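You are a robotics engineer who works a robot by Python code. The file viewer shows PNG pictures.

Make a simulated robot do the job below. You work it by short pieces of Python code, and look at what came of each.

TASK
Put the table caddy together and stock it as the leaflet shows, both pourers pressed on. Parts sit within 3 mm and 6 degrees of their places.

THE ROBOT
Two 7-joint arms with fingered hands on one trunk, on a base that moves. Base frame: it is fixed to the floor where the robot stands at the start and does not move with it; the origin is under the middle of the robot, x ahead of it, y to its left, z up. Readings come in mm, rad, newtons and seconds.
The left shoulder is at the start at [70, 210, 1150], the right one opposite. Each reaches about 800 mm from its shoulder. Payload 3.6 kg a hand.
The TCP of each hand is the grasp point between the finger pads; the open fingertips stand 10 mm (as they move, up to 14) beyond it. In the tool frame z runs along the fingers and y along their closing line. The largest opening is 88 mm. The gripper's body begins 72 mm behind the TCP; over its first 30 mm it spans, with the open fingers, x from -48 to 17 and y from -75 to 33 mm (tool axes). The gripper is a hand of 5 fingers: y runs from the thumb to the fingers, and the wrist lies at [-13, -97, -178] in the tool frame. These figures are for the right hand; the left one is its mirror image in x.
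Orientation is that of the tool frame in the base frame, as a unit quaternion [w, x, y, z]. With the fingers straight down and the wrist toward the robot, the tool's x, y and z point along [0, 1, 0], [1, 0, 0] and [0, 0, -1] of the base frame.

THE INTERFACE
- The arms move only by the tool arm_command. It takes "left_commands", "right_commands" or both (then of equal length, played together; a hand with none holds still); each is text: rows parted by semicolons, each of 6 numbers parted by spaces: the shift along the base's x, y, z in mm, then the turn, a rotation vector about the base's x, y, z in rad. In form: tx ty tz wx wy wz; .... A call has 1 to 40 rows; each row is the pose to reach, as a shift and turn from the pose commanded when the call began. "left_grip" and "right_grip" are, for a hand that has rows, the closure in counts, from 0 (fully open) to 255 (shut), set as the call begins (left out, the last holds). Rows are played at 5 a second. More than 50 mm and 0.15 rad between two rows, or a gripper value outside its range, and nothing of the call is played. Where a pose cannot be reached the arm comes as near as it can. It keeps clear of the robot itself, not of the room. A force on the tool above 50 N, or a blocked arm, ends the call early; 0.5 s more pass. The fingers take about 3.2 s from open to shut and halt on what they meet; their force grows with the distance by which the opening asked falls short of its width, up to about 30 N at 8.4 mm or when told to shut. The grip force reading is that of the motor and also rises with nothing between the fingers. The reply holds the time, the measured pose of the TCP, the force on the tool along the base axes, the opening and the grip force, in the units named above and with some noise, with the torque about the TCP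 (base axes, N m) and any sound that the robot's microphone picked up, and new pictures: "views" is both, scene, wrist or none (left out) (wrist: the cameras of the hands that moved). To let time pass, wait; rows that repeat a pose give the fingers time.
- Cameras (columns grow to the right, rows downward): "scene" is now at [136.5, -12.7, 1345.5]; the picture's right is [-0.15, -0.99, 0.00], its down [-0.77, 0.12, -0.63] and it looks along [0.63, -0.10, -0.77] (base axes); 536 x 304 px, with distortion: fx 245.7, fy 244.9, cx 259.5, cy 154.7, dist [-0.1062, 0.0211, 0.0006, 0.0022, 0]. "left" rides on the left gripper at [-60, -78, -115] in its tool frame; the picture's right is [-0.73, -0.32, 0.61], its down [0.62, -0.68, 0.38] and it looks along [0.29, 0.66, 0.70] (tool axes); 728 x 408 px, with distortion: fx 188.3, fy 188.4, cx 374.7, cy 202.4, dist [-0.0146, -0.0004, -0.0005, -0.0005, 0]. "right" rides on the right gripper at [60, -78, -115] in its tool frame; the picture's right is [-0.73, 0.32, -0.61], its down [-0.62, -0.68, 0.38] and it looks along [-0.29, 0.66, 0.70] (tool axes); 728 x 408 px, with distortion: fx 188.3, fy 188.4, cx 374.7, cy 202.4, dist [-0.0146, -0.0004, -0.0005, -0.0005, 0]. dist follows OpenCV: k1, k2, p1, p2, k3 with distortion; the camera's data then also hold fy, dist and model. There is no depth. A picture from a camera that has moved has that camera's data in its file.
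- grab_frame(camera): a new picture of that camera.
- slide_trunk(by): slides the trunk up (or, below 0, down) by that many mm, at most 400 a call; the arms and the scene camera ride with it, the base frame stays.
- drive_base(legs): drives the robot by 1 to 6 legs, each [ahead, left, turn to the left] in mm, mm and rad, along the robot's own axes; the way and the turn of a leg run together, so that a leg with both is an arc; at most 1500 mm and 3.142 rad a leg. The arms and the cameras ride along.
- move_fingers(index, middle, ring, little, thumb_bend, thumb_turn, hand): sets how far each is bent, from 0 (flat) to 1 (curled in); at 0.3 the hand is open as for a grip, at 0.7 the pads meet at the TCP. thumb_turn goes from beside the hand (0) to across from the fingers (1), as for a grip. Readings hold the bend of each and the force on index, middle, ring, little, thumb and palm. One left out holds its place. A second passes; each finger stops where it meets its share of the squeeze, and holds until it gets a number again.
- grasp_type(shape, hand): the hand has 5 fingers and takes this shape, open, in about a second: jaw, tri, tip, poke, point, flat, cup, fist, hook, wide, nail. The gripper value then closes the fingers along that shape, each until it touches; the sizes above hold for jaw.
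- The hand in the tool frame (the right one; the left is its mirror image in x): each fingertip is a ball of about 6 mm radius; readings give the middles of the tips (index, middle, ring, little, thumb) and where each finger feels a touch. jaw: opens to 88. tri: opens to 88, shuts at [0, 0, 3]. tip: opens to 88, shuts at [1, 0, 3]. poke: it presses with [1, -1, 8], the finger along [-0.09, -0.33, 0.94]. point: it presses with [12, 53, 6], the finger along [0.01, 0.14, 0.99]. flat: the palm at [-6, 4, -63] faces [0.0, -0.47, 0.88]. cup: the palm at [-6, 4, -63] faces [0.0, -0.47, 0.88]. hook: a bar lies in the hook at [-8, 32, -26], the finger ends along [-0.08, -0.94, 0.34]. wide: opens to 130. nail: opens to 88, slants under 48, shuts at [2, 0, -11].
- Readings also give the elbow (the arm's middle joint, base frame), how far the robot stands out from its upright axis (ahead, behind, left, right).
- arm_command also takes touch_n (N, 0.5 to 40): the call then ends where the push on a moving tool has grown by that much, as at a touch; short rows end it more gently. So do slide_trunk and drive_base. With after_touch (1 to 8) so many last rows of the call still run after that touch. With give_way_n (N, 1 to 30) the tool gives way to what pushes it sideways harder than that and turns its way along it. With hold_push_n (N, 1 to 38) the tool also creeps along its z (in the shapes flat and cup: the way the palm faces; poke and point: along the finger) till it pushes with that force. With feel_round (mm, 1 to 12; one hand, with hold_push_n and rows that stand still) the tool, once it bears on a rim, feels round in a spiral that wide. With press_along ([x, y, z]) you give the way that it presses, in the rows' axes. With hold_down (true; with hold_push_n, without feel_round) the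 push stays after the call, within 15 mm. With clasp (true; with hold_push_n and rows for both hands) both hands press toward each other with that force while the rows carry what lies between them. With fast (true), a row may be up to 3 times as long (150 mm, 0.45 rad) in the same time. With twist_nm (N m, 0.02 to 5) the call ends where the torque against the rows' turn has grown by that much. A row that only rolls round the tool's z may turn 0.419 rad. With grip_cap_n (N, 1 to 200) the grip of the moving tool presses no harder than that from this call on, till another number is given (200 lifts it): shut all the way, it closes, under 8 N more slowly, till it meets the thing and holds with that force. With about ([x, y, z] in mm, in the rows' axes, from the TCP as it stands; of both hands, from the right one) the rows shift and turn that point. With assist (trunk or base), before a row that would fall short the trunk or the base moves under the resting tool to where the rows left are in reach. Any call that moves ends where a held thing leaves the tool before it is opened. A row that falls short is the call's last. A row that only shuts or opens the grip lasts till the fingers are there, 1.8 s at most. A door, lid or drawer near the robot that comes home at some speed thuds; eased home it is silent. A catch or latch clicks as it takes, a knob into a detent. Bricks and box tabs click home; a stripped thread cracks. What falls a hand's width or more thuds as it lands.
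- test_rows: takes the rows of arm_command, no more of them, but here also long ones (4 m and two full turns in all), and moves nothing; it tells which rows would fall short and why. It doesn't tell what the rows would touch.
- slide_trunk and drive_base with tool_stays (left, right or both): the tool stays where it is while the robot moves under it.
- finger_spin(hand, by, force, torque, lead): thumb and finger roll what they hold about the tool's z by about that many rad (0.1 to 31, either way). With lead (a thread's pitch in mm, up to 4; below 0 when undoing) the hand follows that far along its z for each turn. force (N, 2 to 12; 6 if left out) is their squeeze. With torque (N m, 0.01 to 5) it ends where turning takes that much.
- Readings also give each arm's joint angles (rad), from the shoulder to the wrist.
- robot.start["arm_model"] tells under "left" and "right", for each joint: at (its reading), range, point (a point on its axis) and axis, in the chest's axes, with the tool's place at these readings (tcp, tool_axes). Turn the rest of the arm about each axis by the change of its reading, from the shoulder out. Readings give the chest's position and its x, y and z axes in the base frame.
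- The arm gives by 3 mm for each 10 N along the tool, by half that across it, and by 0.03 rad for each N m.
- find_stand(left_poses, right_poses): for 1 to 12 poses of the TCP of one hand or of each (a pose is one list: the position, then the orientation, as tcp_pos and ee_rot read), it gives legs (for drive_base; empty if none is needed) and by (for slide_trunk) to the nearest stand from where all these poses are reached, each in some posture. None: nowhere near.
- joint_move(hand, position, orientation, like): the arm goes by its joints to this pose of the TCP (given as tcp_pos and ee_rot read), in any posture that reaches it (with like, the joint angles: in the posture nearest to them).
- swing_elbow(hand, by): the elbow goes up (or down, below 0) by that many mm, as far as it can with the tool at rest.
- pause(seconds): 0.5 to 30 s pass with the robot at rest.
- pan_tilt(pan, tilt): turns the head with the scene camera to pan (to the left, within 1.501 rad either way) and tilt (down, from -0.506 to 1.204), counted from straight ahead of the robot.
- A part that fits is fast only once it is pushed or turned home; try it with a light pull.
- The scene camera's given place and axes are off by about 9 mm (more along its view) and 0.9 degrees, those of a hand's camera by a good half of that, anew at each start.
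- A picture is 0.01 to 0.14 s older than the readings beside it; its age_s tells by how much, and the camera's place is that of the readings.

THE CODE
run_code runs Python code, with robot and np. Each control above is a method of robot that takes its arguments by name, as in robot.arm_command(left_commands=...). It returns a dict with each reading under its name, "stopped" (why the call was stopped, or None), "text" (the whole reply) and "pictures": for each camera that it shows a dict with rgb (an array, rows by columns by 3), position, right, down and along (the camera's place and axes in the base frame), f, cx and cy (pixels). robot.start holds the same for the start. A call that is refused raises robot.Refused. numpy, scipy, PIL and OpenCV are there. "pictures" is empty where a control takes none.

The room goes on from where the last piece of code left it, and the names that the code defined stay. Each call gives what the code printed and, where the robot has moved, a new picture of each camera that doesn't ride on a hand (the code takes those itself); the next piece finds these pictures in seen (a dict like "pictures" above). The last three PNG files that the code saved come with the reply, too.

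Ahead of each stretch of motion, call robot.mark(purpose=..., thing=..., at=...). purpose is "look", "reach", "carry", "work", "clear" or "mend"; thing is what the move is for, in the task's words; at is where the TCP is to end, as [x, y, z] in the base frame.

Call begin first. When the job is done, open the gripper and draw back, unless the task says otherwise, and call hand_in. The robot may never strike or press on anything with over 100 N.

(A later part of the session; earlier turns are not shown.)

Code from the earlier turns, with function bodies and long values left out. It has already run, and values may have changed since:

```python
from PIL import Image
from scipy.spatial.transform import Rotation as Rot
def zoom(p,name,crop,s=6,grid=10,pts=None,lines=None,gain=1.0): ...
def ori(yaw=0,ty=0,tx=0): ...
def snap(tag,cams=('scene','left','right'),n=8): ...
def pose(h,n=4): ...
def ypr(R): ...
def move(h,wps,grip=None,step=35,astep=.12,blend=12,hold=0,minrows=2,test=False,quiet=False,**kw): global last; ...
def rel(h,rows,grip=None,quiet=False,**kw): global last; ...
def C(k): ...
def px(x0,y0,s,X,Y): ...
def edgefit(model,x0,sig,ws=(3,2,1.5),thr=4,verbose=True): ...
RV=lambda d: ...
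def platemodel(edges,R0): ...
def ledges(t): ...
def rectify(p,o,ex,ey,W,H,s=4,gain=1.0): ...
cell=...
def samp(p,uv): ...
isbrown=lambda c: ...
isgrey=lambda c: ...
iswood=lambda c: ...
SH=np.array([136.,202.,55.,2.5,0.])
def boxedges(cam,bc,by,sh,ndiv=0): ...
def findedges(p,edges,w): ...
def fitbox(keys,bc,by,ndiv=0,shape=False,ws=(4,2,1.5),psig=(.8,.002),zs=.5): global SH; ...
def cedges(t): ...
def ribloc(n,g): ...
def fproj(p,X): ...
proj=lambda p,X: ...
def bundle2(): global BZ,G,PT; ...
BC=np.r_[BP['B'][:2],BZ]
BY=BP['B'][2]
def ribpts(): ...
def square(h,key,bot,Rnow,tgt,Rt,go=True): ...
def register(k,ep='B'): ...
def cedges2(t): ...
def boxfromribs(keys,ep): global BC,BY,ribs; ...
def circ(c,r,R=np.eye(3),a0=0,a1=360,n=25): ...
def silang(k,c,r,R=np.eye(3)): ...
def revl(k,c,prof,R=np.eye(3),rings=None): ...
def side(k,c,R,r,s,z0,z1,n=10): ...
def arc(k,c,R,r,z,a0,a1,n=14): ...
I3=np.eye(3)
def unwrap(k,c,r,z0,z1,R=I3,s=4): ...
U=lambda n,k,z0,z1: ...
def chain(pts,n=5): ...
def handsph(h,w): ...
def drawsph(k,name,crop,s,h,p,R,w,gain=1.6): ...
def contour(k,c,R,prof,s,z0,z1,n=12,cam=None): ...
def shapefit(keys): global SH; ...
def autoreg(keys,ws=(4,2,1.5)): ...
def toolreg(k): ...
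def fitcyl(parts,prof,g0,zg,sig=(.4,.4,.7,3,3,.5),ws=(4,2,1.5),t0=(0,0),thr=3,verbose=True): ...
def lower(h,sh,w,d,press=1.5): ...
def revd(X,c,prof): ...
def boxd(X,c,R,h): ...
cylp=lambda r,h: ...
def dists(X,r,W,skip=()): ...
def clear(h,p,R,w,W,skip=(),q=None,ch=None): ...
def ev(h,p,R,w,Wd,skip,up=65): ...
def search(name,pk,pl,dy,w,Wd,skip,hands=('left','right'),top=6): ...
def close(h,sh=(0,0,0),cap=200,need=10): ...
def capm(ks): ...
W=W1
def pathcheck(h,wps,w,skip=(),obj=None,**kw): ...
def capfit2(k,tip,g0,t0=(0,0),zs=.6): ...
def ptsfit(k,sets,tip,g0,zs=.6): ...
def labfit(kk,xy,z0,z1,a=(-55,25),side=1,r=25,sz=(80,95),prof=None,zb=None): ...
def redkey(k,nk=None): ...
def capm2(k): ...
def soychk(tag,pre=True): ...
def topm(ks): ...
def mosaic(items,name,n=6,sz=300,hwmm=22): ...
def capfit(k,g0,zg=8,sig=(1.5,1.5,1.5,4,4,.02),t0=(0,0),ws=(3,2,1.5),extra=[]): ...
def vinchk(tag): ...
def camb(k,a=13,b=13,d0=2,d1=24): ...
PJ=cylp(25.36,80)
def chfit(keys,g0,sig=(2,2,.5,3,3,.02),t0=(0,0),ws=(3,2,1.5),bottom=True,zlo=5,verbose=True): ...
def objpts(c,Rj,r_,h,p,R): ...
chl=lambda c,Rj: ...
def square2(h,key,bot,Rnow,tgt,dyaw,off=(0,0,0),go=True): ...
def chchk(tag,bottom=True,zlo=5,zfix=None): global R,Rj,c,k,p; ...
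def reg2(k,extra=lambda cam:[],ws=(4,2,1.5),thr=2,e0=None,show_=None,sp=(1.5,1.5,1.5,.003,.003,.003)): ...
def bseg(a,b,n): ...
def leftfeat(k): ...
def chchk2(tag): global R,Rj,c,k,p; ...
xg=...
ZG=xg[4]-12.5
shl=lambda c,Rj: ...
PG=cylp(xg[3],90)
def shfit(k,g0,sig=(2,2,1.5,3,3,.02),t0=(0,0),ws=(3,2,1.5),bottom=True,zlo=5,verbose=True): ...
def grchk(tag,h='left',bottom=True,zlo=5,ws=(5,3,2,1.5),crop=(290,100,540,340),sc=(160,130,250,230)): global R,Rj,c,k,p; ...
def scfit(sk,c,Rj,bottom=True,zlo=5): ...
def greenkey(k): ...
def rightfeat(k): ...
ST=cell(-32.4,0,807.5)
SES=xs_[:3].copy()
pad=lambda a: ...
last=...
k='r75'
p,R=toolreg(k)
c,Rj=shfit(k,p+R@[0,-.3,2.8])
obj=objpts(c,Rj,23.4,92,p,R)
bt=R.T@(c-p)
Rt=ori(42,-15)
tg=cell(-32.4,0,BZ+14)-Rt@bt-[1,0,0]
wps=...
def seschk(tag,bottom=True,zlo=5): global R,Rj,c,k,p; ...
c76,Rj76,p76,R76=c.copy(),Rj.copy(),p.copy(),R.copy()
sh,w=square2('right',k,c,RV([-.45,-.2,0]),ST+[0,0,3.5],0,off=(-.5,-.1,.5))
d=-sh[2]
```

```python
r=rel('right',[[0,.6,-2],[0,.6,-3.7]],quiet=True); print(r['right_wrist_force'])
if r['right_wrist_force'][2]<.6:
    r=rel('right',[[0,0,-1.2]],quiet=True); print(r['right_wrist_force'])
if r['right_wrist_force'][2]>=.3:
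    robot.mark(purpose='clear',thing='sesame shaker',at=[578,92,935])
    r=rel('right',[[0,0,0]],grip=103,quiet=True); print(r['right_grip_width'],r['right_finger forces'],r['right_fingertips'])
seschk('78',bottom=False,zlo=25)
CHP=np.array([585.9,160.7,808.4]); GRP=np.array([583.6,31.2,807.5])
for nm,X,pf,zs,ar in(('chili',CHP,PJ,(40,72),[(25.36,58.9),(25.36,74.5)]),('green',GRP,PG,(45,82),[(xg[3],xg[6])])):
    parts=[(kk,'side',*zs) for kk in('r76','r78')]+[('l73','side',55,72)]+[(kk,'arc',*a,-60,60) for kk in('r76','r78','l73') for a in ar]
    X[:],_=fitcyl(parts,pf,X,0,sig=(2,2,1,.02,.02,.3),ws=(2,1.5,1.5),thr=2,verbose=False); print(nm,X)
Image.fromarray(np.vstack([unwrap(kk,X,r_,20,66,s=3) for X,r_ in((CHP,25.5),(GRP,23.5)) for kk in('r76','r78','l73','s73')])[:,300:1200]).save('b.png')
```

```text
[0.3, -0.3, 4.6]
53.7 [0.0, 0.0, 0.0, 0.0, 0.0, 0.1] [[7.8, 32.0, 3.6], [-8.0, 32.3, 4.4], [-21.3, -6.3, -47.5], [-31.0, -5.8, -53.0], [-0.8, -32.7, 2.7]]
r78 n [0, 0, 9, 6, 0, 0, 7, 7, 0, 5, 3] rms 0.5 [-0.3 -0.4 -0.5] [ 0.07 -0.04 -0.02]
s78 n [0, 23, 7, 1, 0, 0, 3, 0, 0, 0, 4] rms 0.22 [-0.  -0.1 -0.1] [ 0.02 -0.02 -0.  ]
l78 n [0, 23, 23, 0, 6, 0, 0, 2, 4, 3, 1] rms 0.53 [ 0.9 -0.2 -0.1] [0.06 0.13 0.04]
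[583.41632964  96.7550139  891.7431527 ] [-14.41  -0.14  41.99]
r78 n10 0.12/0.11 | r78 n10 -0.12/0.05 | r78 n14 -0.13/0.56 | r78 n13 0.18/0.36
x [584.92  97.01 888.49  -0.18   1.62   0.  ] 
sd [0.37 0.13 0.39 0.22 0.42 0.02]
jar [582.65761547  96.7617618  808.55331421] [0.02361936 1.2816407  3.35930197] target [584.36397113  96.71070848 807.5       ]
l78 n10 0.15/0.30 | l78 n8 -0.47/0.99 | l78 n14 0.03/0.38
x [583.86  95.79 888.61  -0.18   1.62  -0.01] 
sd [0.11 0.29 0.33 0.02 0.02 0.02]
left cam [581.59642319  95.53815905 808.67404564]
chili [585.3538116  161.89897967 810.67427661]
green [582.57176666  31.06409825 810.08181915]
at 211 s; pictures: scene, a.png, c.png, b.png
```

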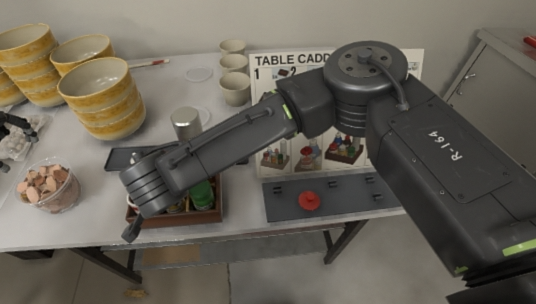

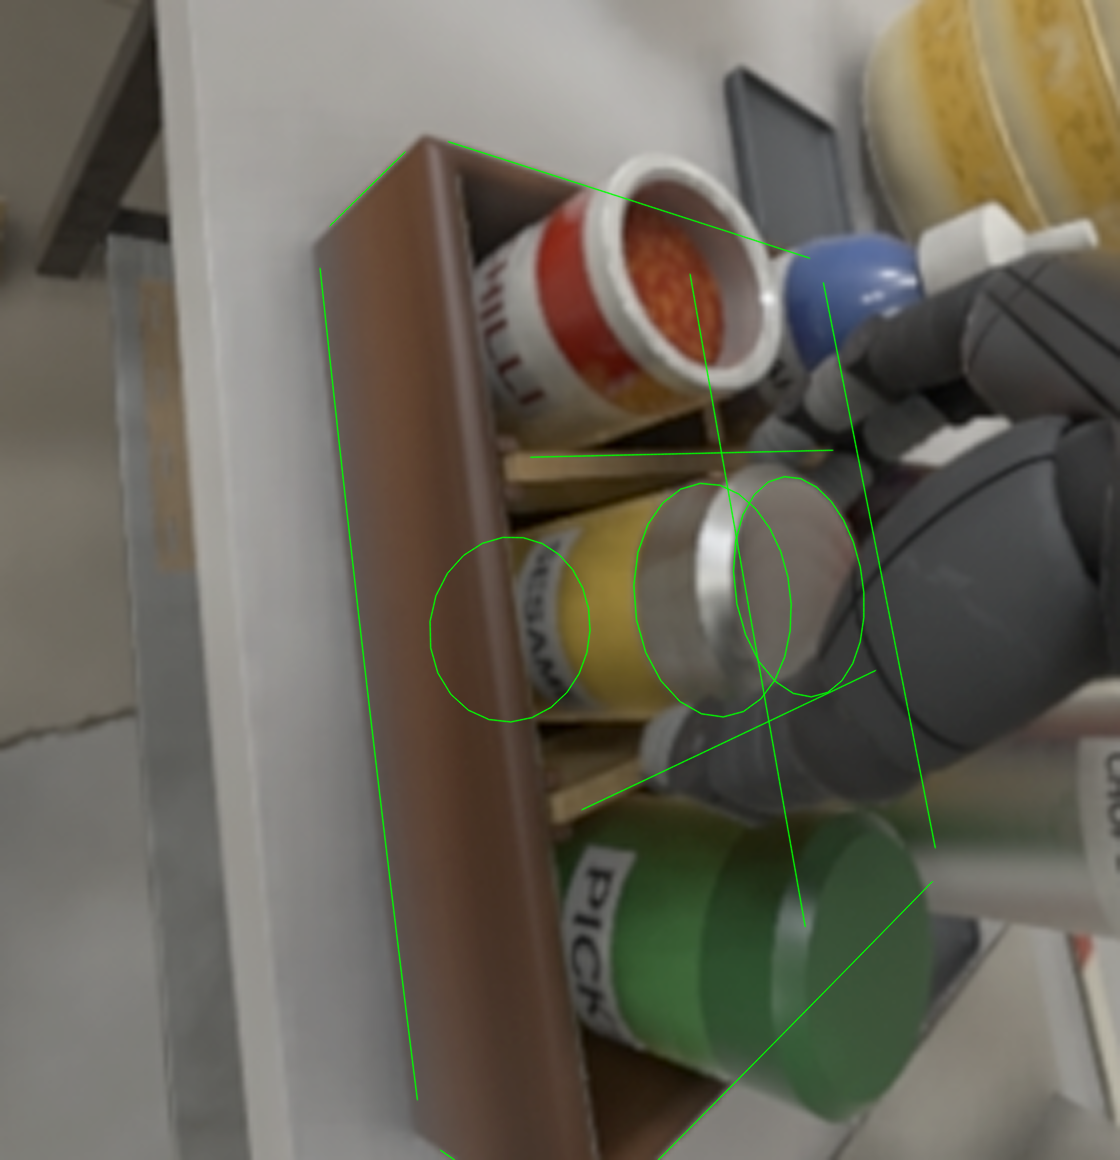

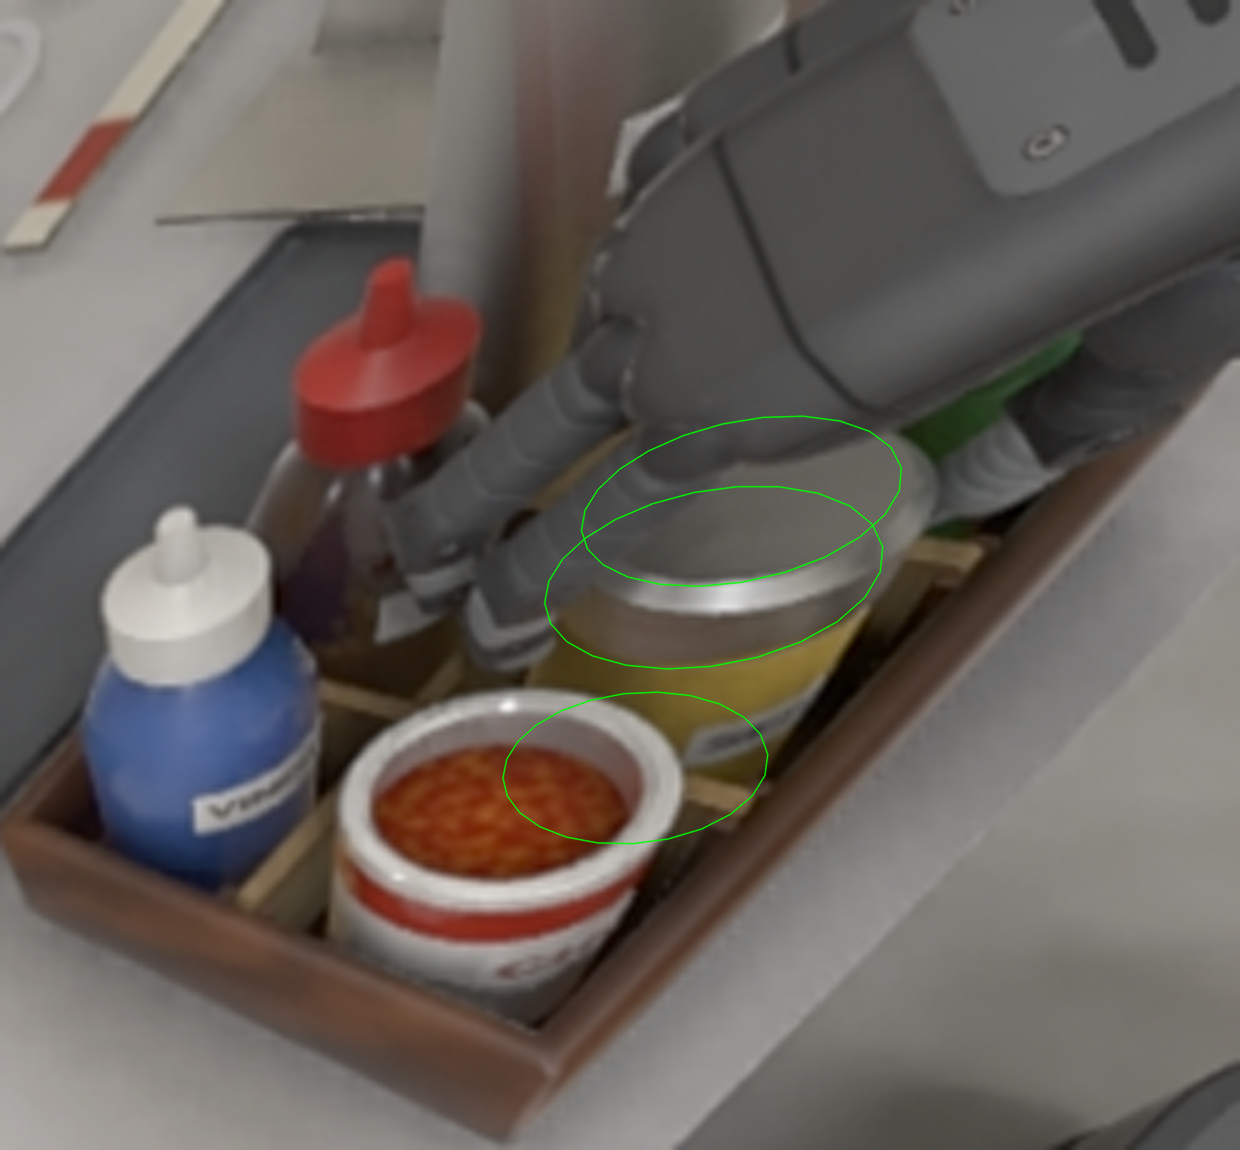

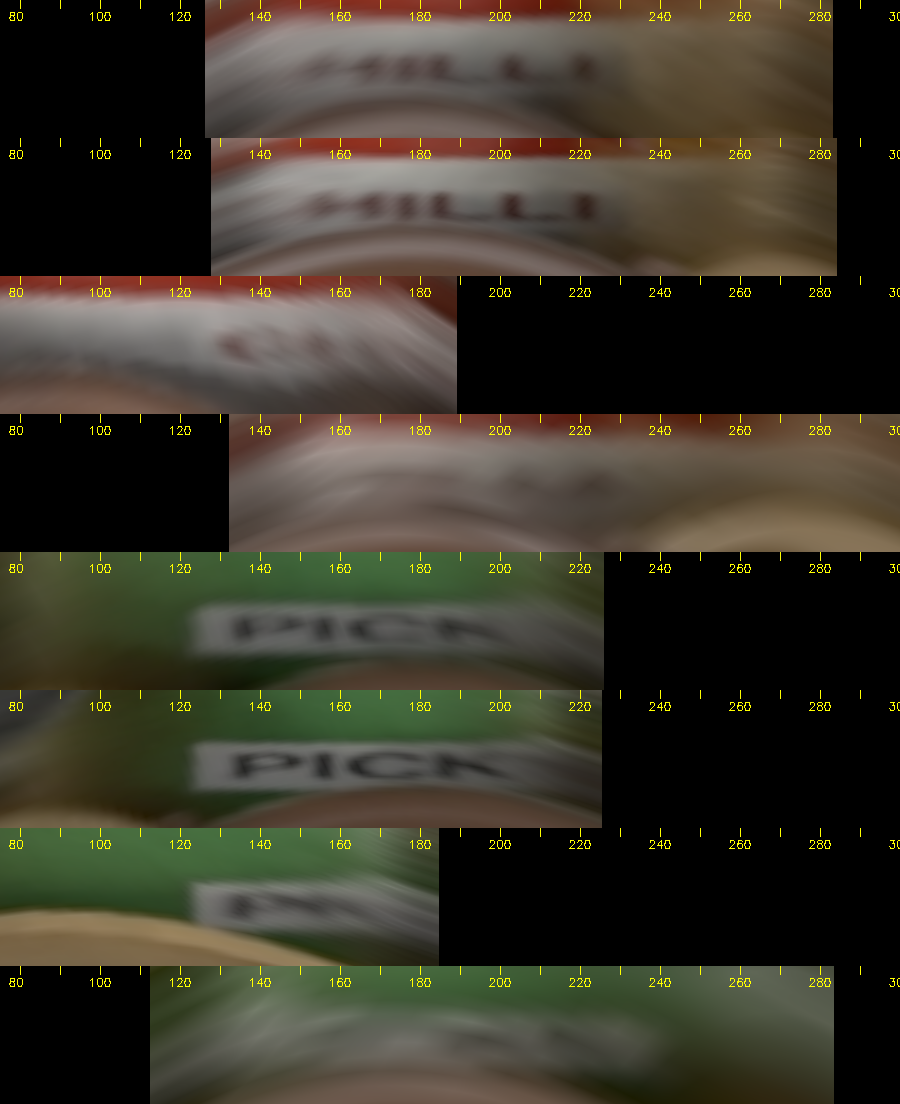

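```python
W['ses']=(np.array([584.3,96.7,808]),W['green'][1]); W['chili']=(np.array([585.6,161.3,808.5]),[(25.5,0),(25.5,82)])
LID=np.array([562.,-211,807.5])
mosaic([(kk,LID+[0,0,15],None) for kk in('l34','l35','l51','l53','l44','l62','l54','s73')],'a.png',n=4,sz=400,hwmm=36)
for y_ in(20,35,50,65):
    for ty in(0,-8): print(y_,ty,ev('right',LID+[0,0,23],ori(y_,ty),36,W,()),ev('right',np.array([585.6,161.3,908]),ori(y_,ty),32,W,('chili',)))
zoom(C('s73'),'b.png',(255,115,415,180),9,grid=0)
```

```text
20 0 ((np.float64(59.0), 'leaf'), np.float64(0.06)) ((np.float64(5.9), 'blue'), np.float64(0.15))
20 -8 ((np.float64(59.9), 'leaf'), np.float64(0.03)) ((np.float64(8.4), 'blue'), np.float64(0.05))
35 0 ((np.float64(61.1), 'leaf'), np.float64(0.11)) ((np.float64(12.4), 'blue'), np.float64(0.25))
35 -8 ((np.float64(62.2), 'leaf'), np.float64(0.06)) ((np.float64(14.5), 'blue'), np.float64(0.16))
50 0 ((np.float64(64.8), 'leaf'), np.float64(0.19)) ((np.float64(10.7), 'blue'), np.float64(0.33))
50 -8 ((np.float64(65.3), 'leaf'), np.float64(0.11)) ((np.float64(14.7), 'blue'), np.float64(0.26))
65 0 ((np.float64(64.9), 'leaf'), np.float64(0.28)) ((np.float64(5.5), 'blue'), np.float64(0.37))
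65 -8 ((np.float64(69.4), 'leaf'), np.float64(0.19)) ((np.float64(11.4), 'blue'), np.float64(0.34))
at 211 s; pictures: a.png, b.png
```

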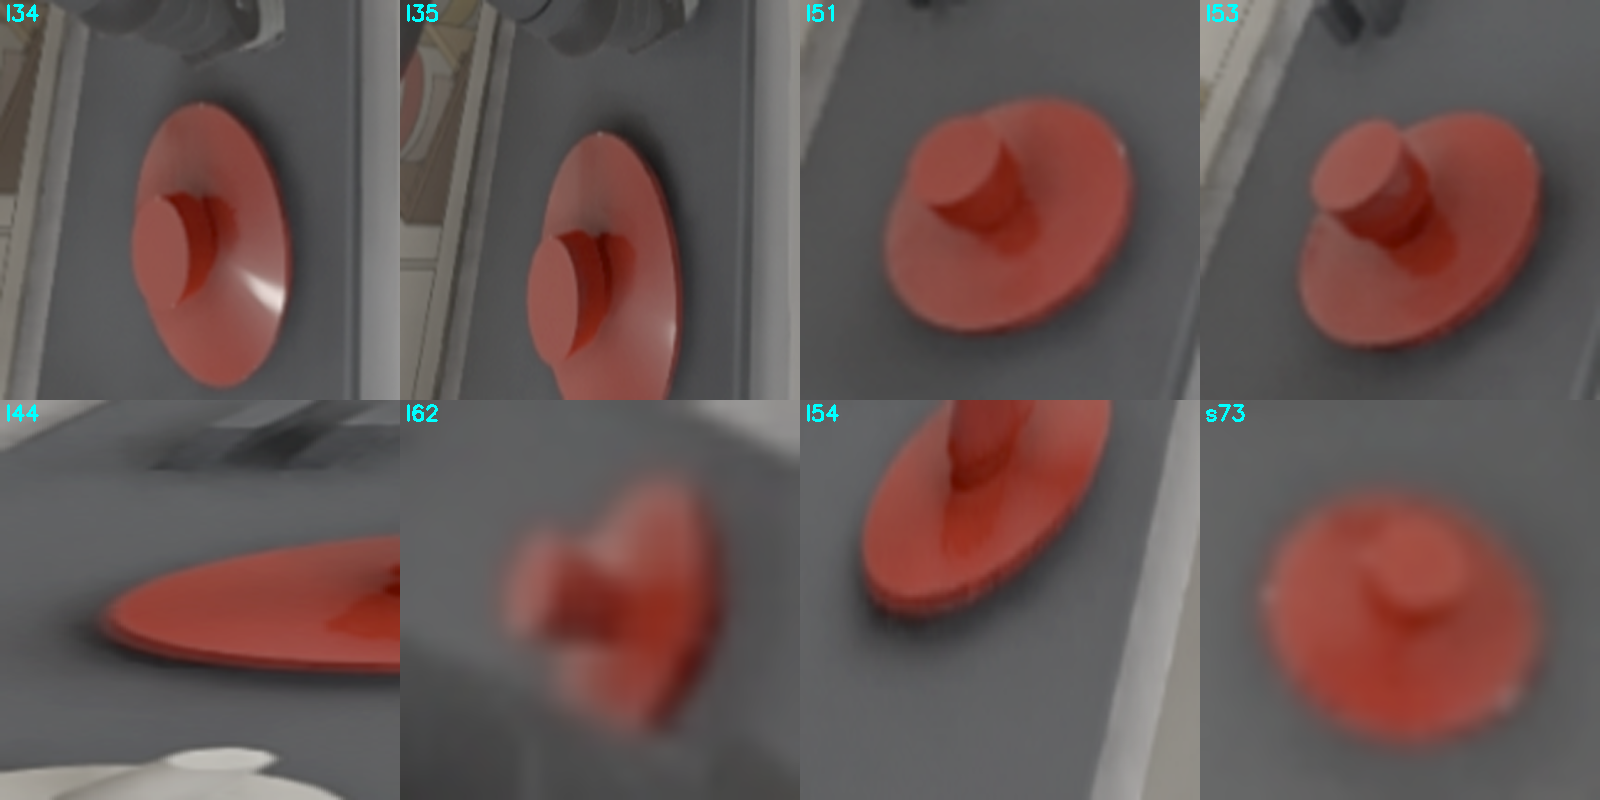

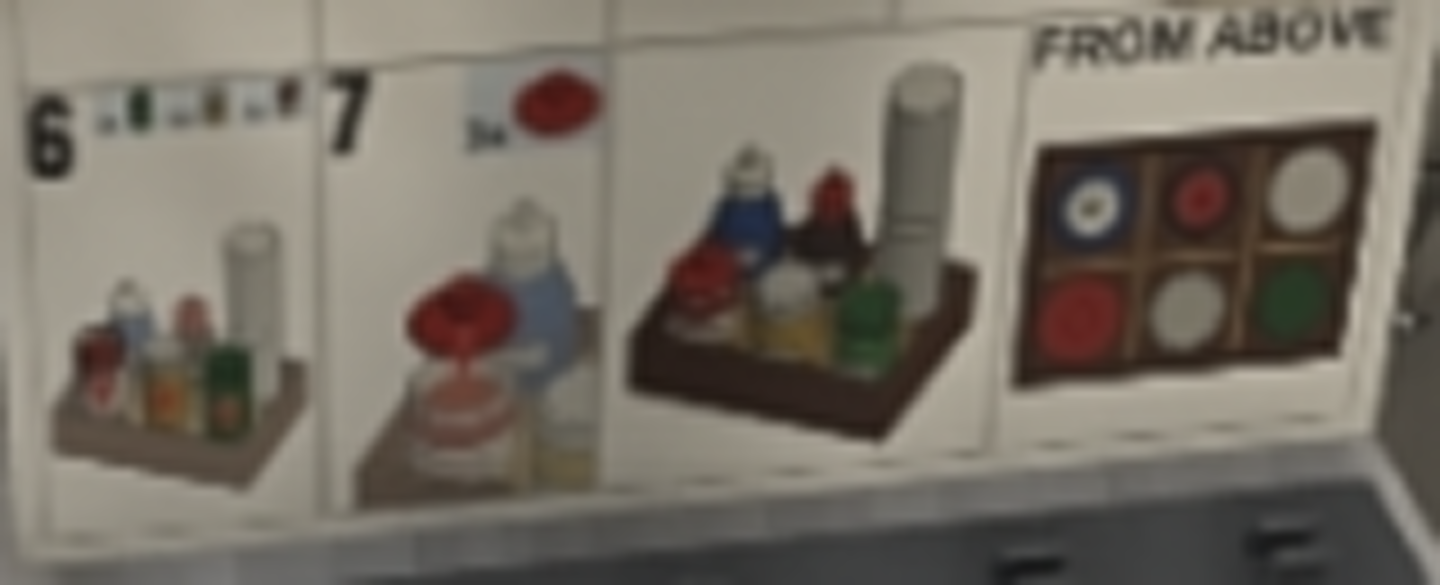

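```python
p,R=pose('right'); Rg=ori(50,-4)
wps=[(p+[-1,-.5,46],R),([560,30,945],ori(46,-13)),([556,-60,922],ori(52,-8)),([561,-190,878],Rg),([LID[0],LID[1],858],Rg)]
rows=pathcheck('right',wps,53,step=34,blend=11)
robot.mark(purpose='reach',thing='red lid',at=[562,-211,832])
move('right',wps,step=34,blend=11)
snap('79'); autoreg(['l79','s79','r79'])
k='r79'; p,R=toolreg(k); print(p,ypr(R))
zoom(C(k),'a.png',(290,190,410,290),10,grid=5,gain=1.4)
zoom(C('l79'),'c.png',(480,0,728,230),5,grid=0,gain=1.3)
```

```text
583,96,903 ses:3 m0.30 | 582,93,929 ses:10 m0.32 | 573,69,940 soy:19 m0.35 | 563,37,943 steel:20 m0.37 | 558,5,938 steel:22 m0.32 | 557,-27,930 green:22 m0.24 | 556,-59,921 green:27 m0.19 | 557,-91,911 green:50 m0.16 | 558,-123,900 green:75 m0.14 | 559,-155,889 leaf:91 m0.14 | 560,-187,877 leaf:84 m0.16 | 561,-204,864 leaf:77 m0.19 | 562,-210,858 leaf:73 m0.20
every row is in reach
t 214.5 stopped: None
   tcp_pos [562.2, -211.0, 854.8]
   wrist_force [0.3, -0.3, 0.0]
   torque [0.03, 0.0, -0.03]
   grip_width 53.7
   finger_force 0.0
   finger forces [0.0, 0.0, 0.0, 0.0, 0.0, 0.1]
   fingertips [[7.8, 32.0, 3.6], [-8.0, 32.3, 4.4], [-19.4, -5.4, -47.2], [-30.9, -6.8, -52.2], [-0.8, -32.7, 2.7]]
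   joint angles [1.662, 1.134, -2.155, 2.314, 0.775, -0.634, 0.641]
   ypr [-4.2  -0.19 49.98] chest [162.3, -48.8, 1153.9]
  >> right joints allow a turn about the tool's z of: [0.873, -0.349]
l79 n [0, 23, 23, 5, 5, 0, 0, 6, 14, 4, 3] rms 0.57 [ 0.9 -0.2 -0. ] [-0.03  0.16 -0.05]
s79 n [2, 24, 15, 1, 0, 0, 7, 0, 0, 4, 12] rms 0.41 [ 0.2 -0.2 -0.3] [ 0.02 -0.   -0.  ]
r79 n [0, 1, 0, 1, 0, 0, 0, 0, 1, 0, 0] rms None [0. 0. 0.] [0. 0. 0.]
[ 560.64062551 -210.47604385  855.50094777] [-4.26 -0.16 49.94]
at 214 s; pictures: scene, a.png, c.png
```

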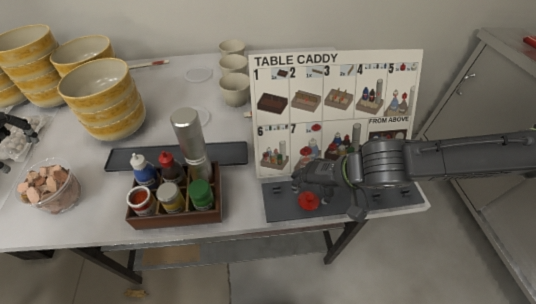

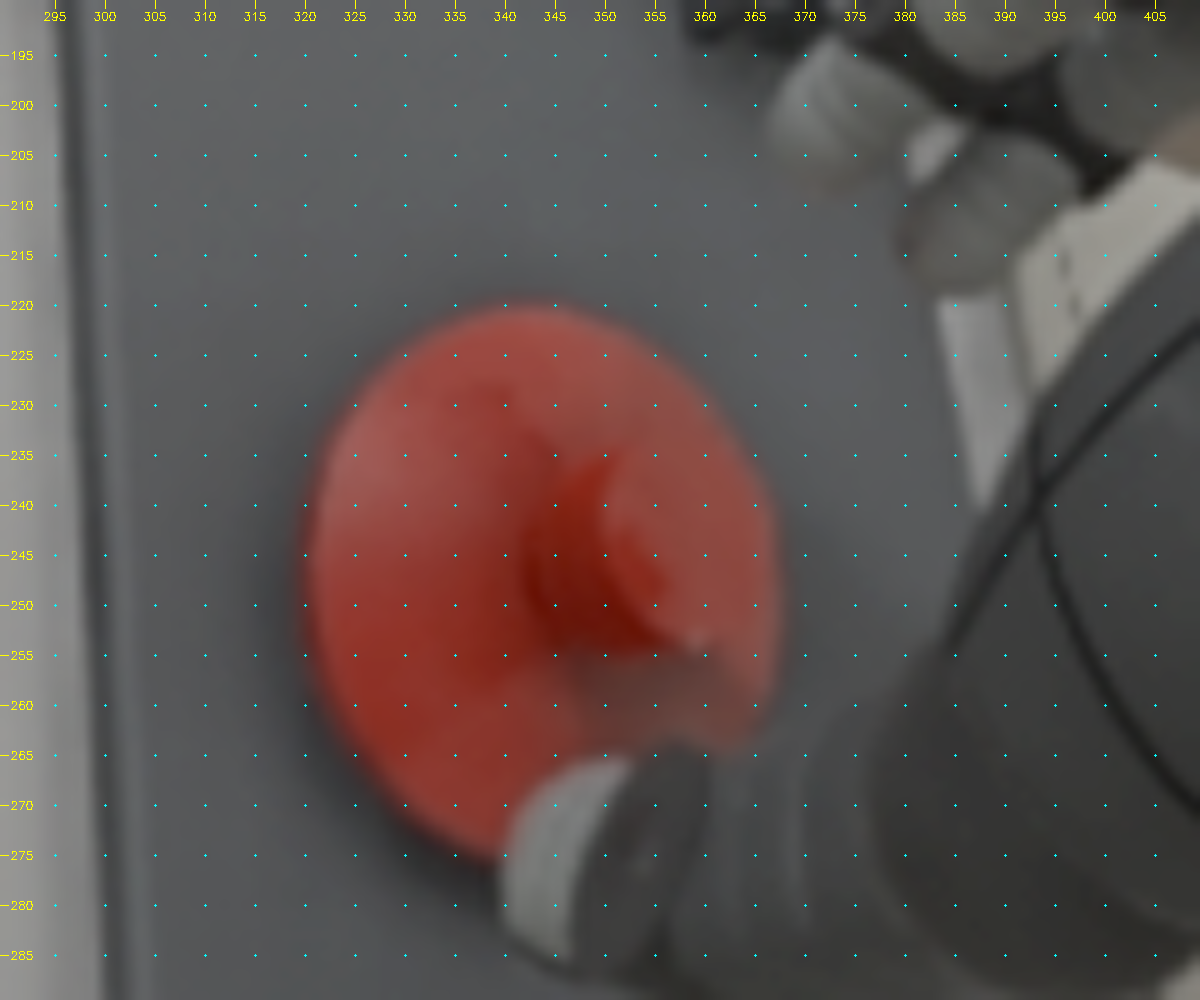

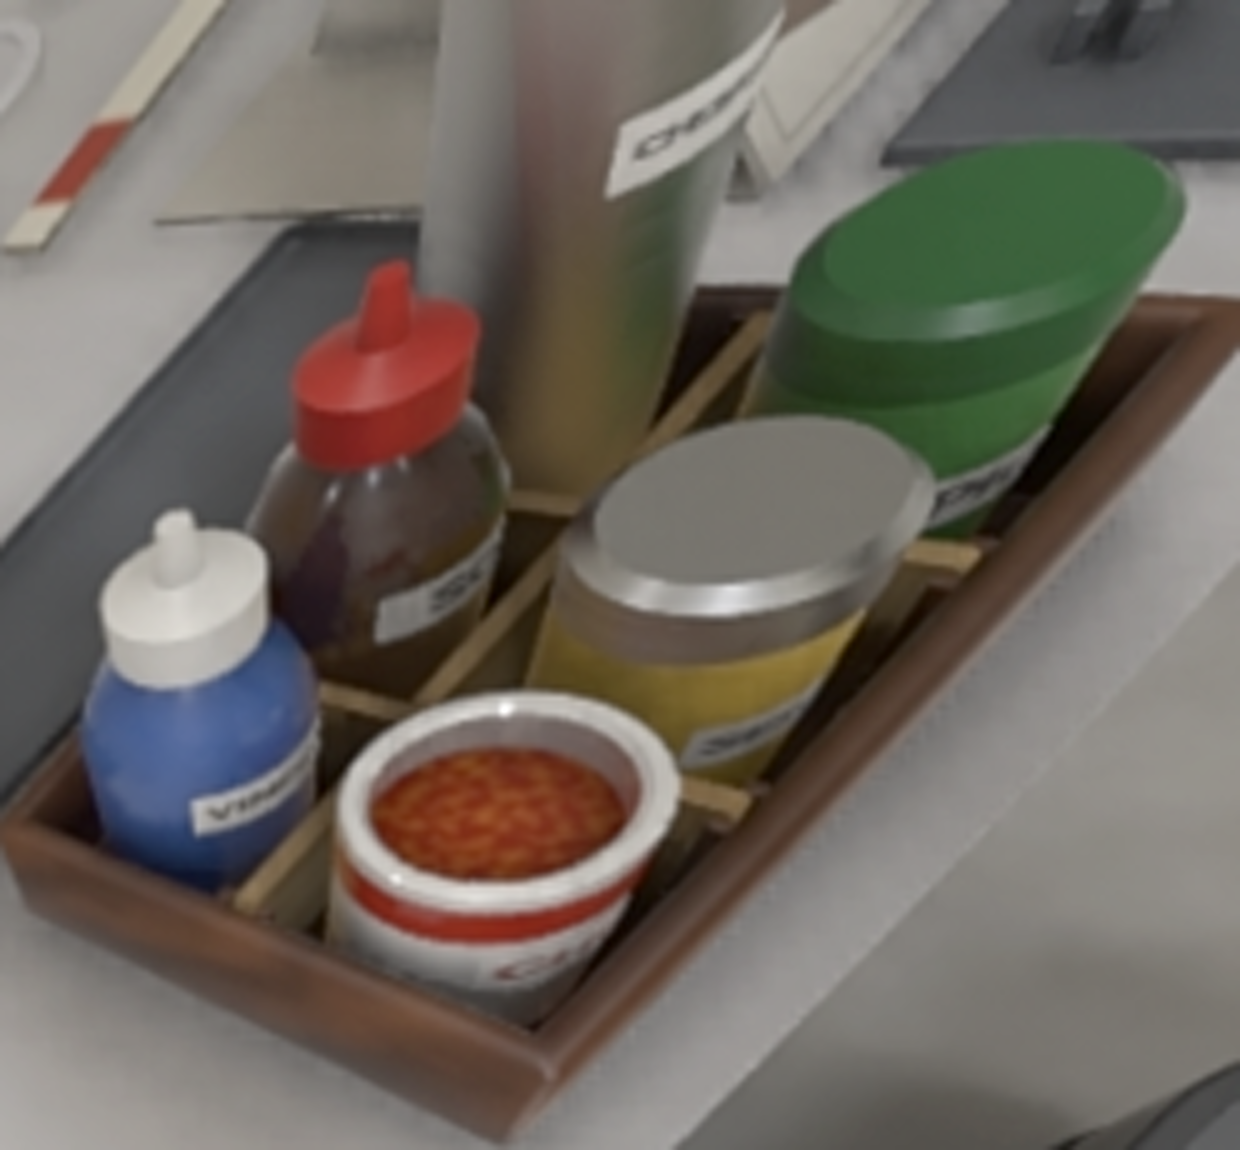

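```python
kl=['l34','l51','l53','r79']
def lidm(x):
    o=[]
    for i,kk in enumerate(kl):
        c_=x[:3]+x[8+3*i:11+3*i]
        o+=[arc(kk,c_,I3,x[3],0,-135,-85,8),arc(kk,c_,I3,x[3],0,95 if kk!='r79' else 125,140,8),arc(kk,c_,I3,x[3],-2,-70,55),arc(kk,c_,I3,x[4],x[5],-80,80),arc(kk,c_,I3,x[6],x[7],-60,60,8)]
    return o
xl_=edgefit(lidm,[562,-211,816,25,8.7,19.5,7.5,6]+[0]*12,[4,4,4,2,1,3,1,3]+[1.0]*12,ws=(5,3,2,1.5),thr=2,verbose=False); print(xl_.round(2))
ldl=lambda c_,R_=I3:[circ(c_+R_@[0,0,z],r_,R_) for r_,z in((xl_[3],0),(xl_[4],xl_[5]),(xl_[6],xl_[7]))]
mosaic([(kk,xl_[:3]+[0,0,5],ldl(xl_[:3]+xl_[8+3*i:11+3*i])) for i,kk in enumerate(kl)],'a.png',n=2,sz=600,hwmm=32)
cl=xl_[:3]+xl_[17:20]; print(cl,R.T@(cl-p),R.T@(cl+[0,0,xl_[5]]-p))
```

```text
[ 565.61 -211.34  817.73   24.82    9.     18.      7.07    1.98    0.48    0.25    0.03    0.27   -0.25    1.63    0.28   -0.17   -1.46   -1.33    0.14    0.04]
[ 564.28284557 -211.19121463  817.76459116] [-0.43289566  1.68972174 37.87832214] [-1.77143298  1.74081233 19.92446906]
at 214 s; pictures: a.png
```

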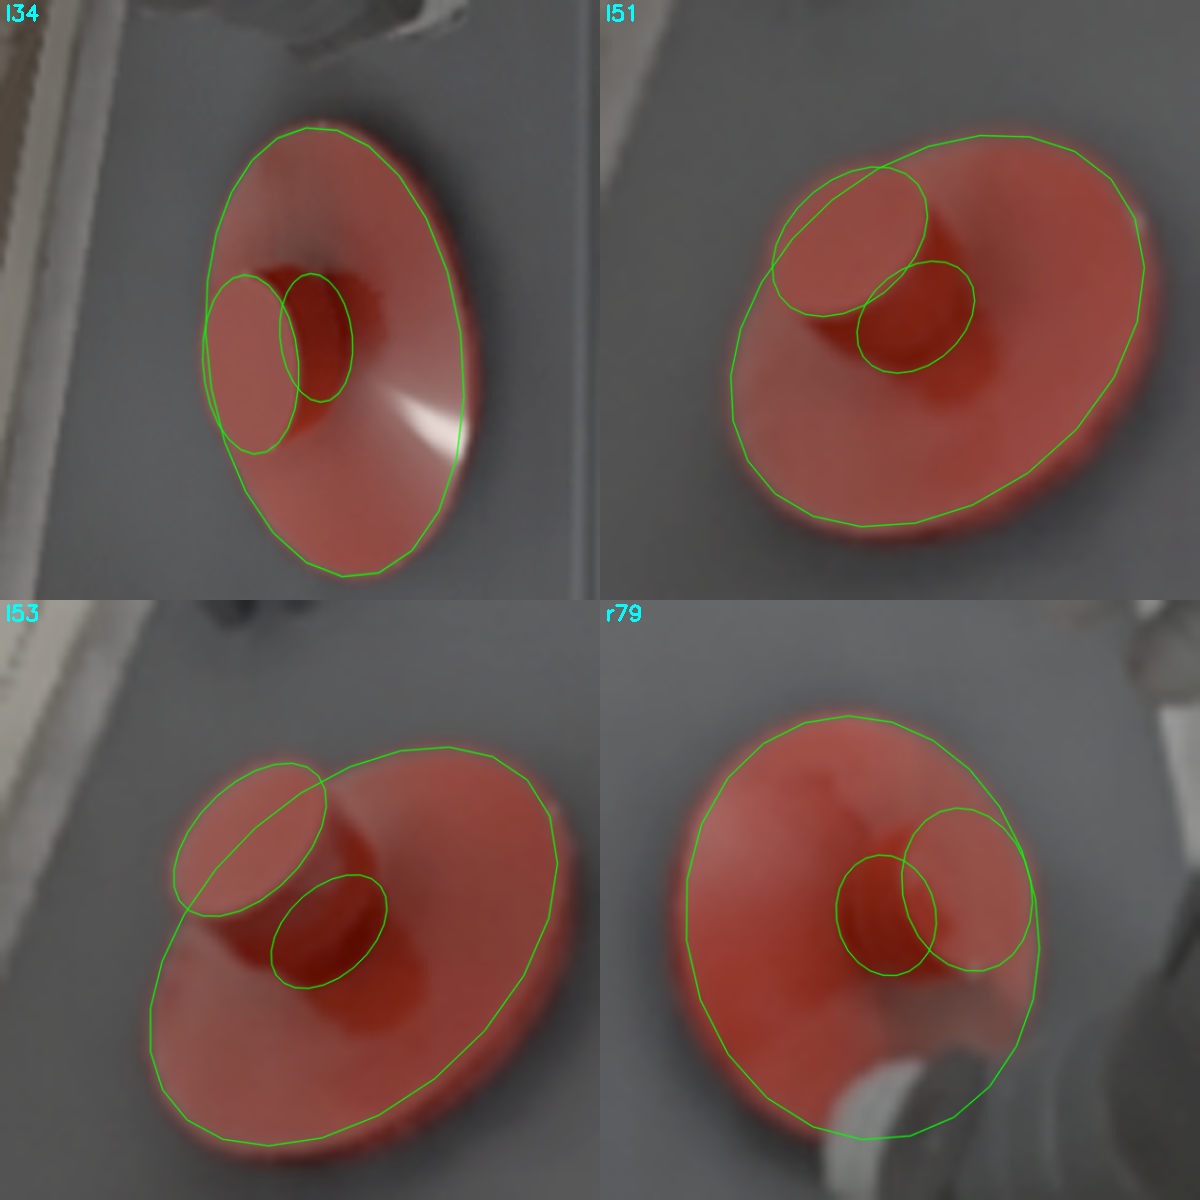

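```python
G=np.array([.2,1.7,3.3]); sh=cl+[0,0,12]-R@G-p; print(sh)
rel('right',[sh*[.6,.6,.17],sh*[1,1,.42],sh*[1,1,.68],sh*[1,1,.88],sh],grip=160,quiet=True); print(last['right_wrist_force'],last['right_finger forces'],last['right_grip_width'])
PLD=[(25,-2),(24.8,0),(9,4),(9,18)]
def lidfit(k,g0,sig=(2,2,1.5,3,3,.02),ws=(4,3,2,1.5),t0=(0,0),extra=[],verbose=True):
    kr=redkey(k)
    parts=[(k,'arc',xl_[3],0,-125,-85),(k,'arc',xl_[3],-2,-75,20),(k,'arc',xl_[3],0,135,165),(k,'arc',9,18,-90,30)]+extra
    return fitcyl(parts,PLD,g0,12,sig=sig,t0=t0,ws=ws,thr=2,verbose=verbose)
snap('80',('right',)); k='r80'; p,R=toolreg(k)
c,Rj=lidfit(k,p+R@G,sig=(2,2,1,.02,.02,.02)); d=c+[0,0,12]-(p+R@G); print(d)
zoom(C(k),'b.png',(300,185,420,285),9,grid=0,gain=1.4,lines=ldl(c,Rj))
close('right',np.clip(d,-1.5,1.5),cap=12,need=6)
snap('81',('right',)); k='r81'; p,R=toolreg(k)
c,Rj=lidfit(k,p+R@G); print(R.T@(c+Rj@[0,0,12]-p))
zoom(C(k),'a.png',(300,185,420,285),9,grid=0,gain=1.4,lines=ldl(c,Rj))
```

```text
[  2.50691648  -1.9939016  -22.43545776]
[-0.3, 0.8, 0.1] [0.0, 0.0, 0.1, 0.0, 0.0, 0.0] 32.7
r80 n14 0.18/0.18 | r80 n14 -0.01/0.34 | r80 n14 0.15/0.62 | r80 n14 0.10/0.13
x [ 564.93 -211.76  829.15   -0.      0.     -0.01] 
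sd [0.33 0.14 0.42 0.02 0.02 0.02]
[ 0.22006784  0.60892207 -1.13297798]
t 217.8 stopped: None
   tcp_pos [565.0, -212.7, 832.2]
   wrist_force [-0.1, 0.3, -0.9]
   torque [0.0, 0.01, 0.0]
   grip_width 10.4
   finger_force 12.4
   finger forces [6.0, 5.6, 0.0, 0.0, 11.4, 0.0]
   fingertips [[7.1, 9.9, 3.2], [-9.1, 10.3, 2.9], [-20.9, -6.6, -49.6], [-30.2, -6.5, -55.0], [0.5, -13.3, 1.6]]
   joint angles [1.587, 1.115, -2.147, 2.262, 0.702, -0.595, 0.667]
   ypr [-4.16 -0.3  49.99] chest [162.3, -48.7, 1153.9]
  >> right_mean force: [0.15, 0.19, 0.33]
  >> right_touch: [[5.2, 6.8, 2.8], [-6.5, 8.1, 3.4], -, -, [0.2, -9.4, 3.1]]
  >> right joints allow a turn about the tool's z of: [0.873, -0.349]
r81 n14 0.12/0.16 | r81 n14 -0.05/0.49 | r81 n13 -0.14/0.77 | r81 n14 0.22/0.67
x [ 564.9  -210.2   831.76   -1.79   -0.49   -0.  ] 
sd [0.41 0.2  0.55 0.53 0.4  0.02]
[1.17594086 1.03547137 1.36037972]
at 218 s; pictures: scene, b.png, a.png
```

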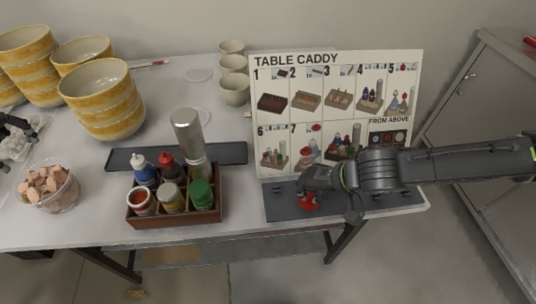

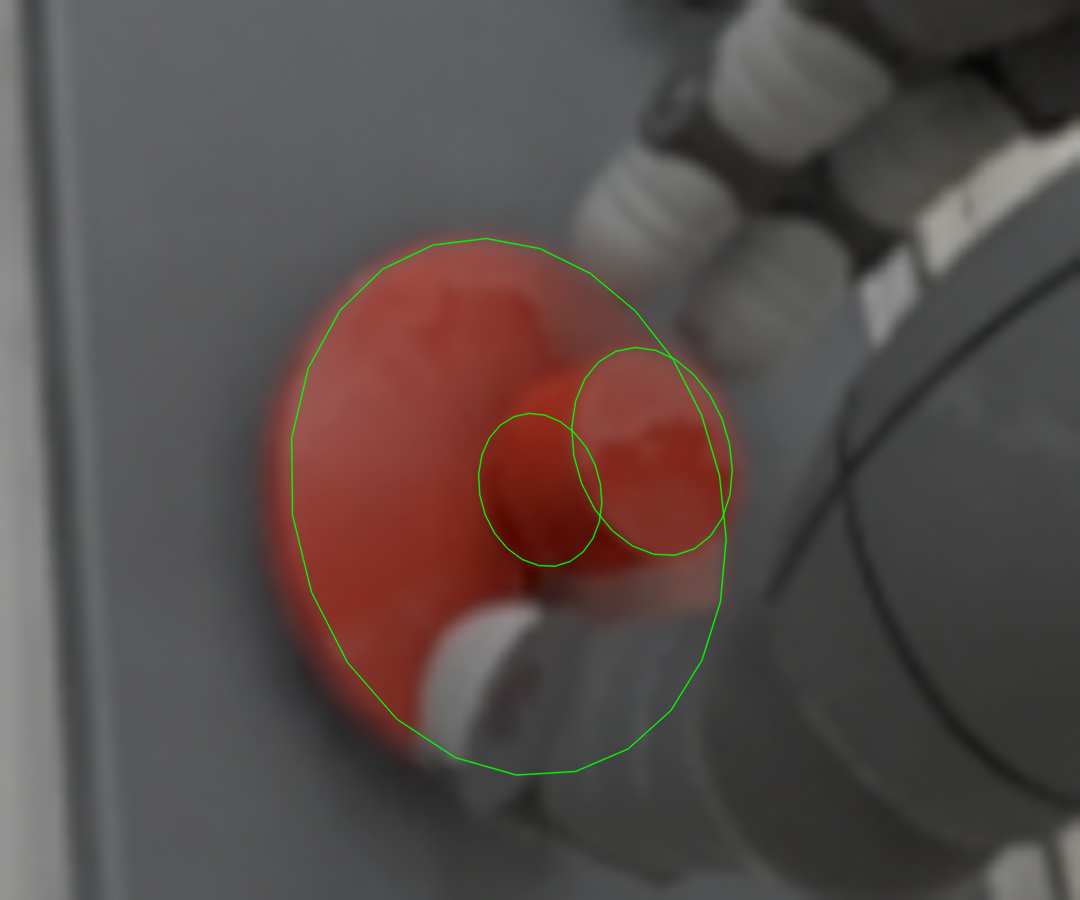

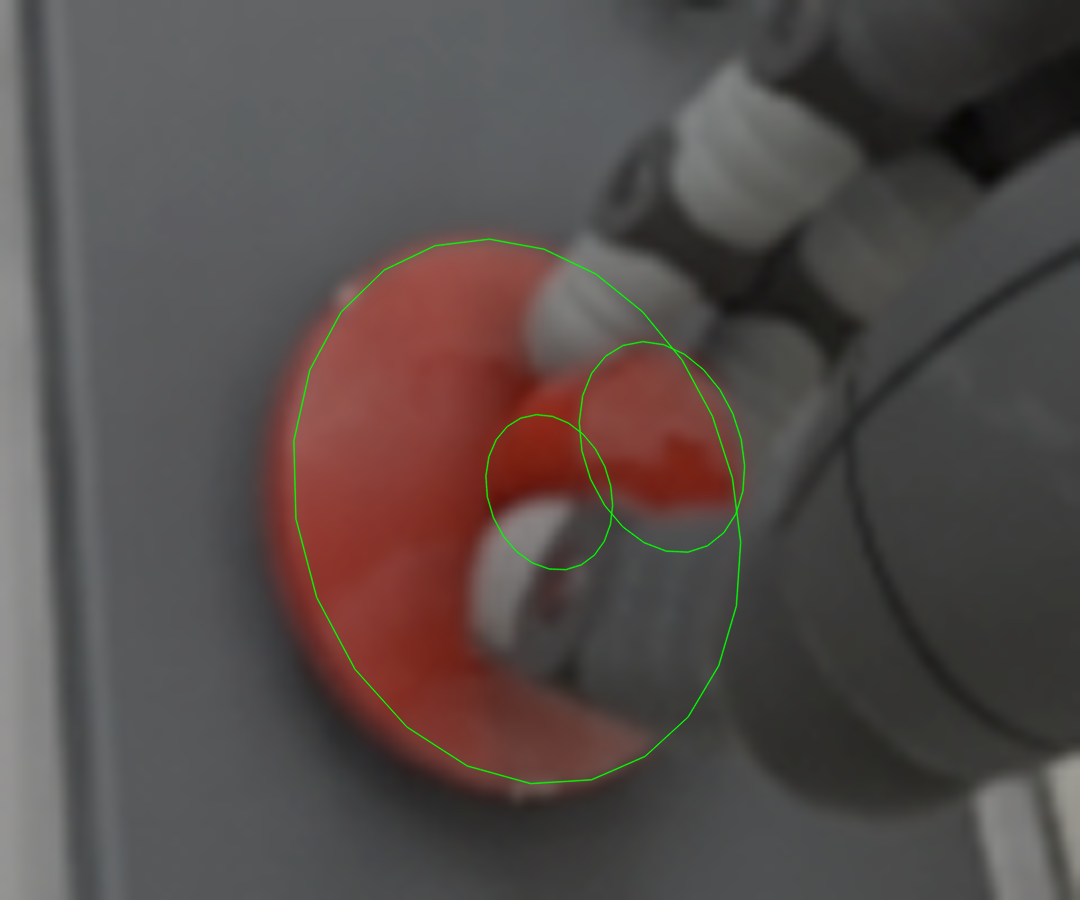

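```python
obj=objpts(c-[0,0,9.5],Rj,25.2,11,p,R); bt=R.T@(c-p)
Rt=ori(46,-4); JT=np.array([585.6,161.3,910.]); tg=JT-Rt@bt-[1.5,0,0]; print(tg)
wps=[(p+[0,0,30],R),([558,-130,900],ori(52,-4)),([548,-40,940],ori(50,-4)),([550,45,948],ori(48,-4)),([574,135,946],Rt),(tg+[-1,-1,12],Rt),(tg,Rt)]
rows=pathcheck('right',wps,16,obj=obj,step=34,blend=13)
robot.mark(purpose='carry',thing='red lid',at=[585,161,907])
move('right',wps,step=34,blend=13)
def lidchk(tag):
    global c,Rj,p,R,k,cj
    snap(tag); k='r'+tag; lk='l'+tag; autoreg([k,'s'+tag,lk]); p,R=toolreg(k); print(p,ypr(R))
    c1,R1=lidfit(k,p+R@[.8,1.3,2],verbose=False); print('right only',c1,np.degrees(Rot.from_matrix(R1).as_rotvec()).round(1))
    c,Rj=lidfit(k,c1+R1@[0,0,12],extra=[(lk,'arc',xl_[3],-2,-80,80),(lk,'arc',xl_[3],0,88,115),(lk,'arc',xl_[3],0,-115,-88)],sig=(2,2,2,3,3,.3)); print('lid',c,R.T@(c+Rj@[0,0,12]-p))
    jl=[circ([585.6,161.3,808.5+z],r_,I3) for r_,z in((25.36,58.9),(25.36,74.5))]
    zoom(C(k),'a.png',(255,185,415,305),7,grid=0,gain=1.3,lines=ldl(c,Rj)+jl)
    zoom(C(lk),'c.png',(520,85,670,215),8,grid=0,gain=1.3,lines=ldl(c,Rj)+jl)
lidchk('82')
```

```text
[584.1171348  160.20790702 923.43230516]
565,-211,845 obj-leaf:62 m0.23 | 564,-201,866 obj-leaf:68 m0.19 | 561,-172,880 obj-leaf:78 m0.17 | 559,-142,894 obj-leaf:88 m0.16 | 555,-112,907 obj-box:87 m0.15 | 552,-81,921 obj-box:67 m0.16 | 549,-51,934 obj-green:43 m0.19 | 548,-19,941 obj-green:24 m0.24 | 549,13,945 obj-green:20 m0.32 | 551,47,947 obj-green:23 m0.41 | 559,79,947 obj-ses:23 m0.43 | 567,111,946 obj-ses:23 m0.41 | 577,142,941 obj-ses:19 m0.33 | 582,156,930 obj-chili:16 m0.29 | 584,160,923 obj-chili:9 m0.28
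every row is in reach
t 222.2 stopped: None
   tcp_pos [583.5, 159.0, 922.8]
   wrist_force [0.0, 0.4, -0.8]
   torque [-0.01, 0.02, 0.0]
   grip_width 9.7
   finger_force 8.1
   finger forces [5.7, 5.9, 0.0, 0.0, 8.4, 0.1]
   fingertips [[7.1, 9.9, 3.2], [-7.2, 10.9, 3.9], [-20.8, -4.5, -54.7], [-31.6, -4.6, -59.0], [1.3, -12.6, 2.8]]
   joint angles [1.541, -0.093, -1.709, 1.641, 0.923, -1.14, 1.086]
   ypr [-4.02 -0.14 46.06] chest [162.6, -47.7, 1154.1]
  >> right_touch: [[4.8, 6.8, 3.7], [-5.5, 7.7, 2.9], -, -, [0.8, -9.0, 2.7]]
  >> right joints allow a turn about the tool's z of: [0.698, -1.745]
r82 n [0, 2, 11, 0, 0, 0, 7, 0, 1, 3, 4] rms 0.26 [-2.1  0.5  0.9] [-0.02 -0.03  0.04]
s82 n [0, 24, 7, 1, 0, 0, 7, 0, 0, 1, 8] rms 0.2 [ 0.1 -0.1 -0.2] [ 0.01 -0.02 -0.01]
l82 n [0, 23, 24, 1, 5, 0, 0, 6, 4, 0, 1] rms 0.54 [ 1.  -0.4 -0.4] [0.01 0.12 0.  ]
[582.27975141 159.64378434 919.80689954] [-3.95  0.1  46.09]
right only [573.43686025 158.26671262 914.11110577] [-2.9  2.4  0. ]
r82 n14 0.08/0.24 | r82 n13 -0.13/0.47 | r82 n13 0.19/0.90 | r82 n6 -0.10/0.31 | l82 n8 0.54/0.68 | l82 n11 -0.05/1.07 | l82 n5 -0.45/0.61
x [572.37 159.73 925.36  -2.13  -6.38  -1.22] 
sd [0.19 0.14 0.18 0.4  0.44 0.1 ]
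lid [573.70397953 159.28716044 913.44214953] [ 6.80078702 -6.81926753 -6.02308476]
at 222 s; pictures: scene, a.png, c.png
```

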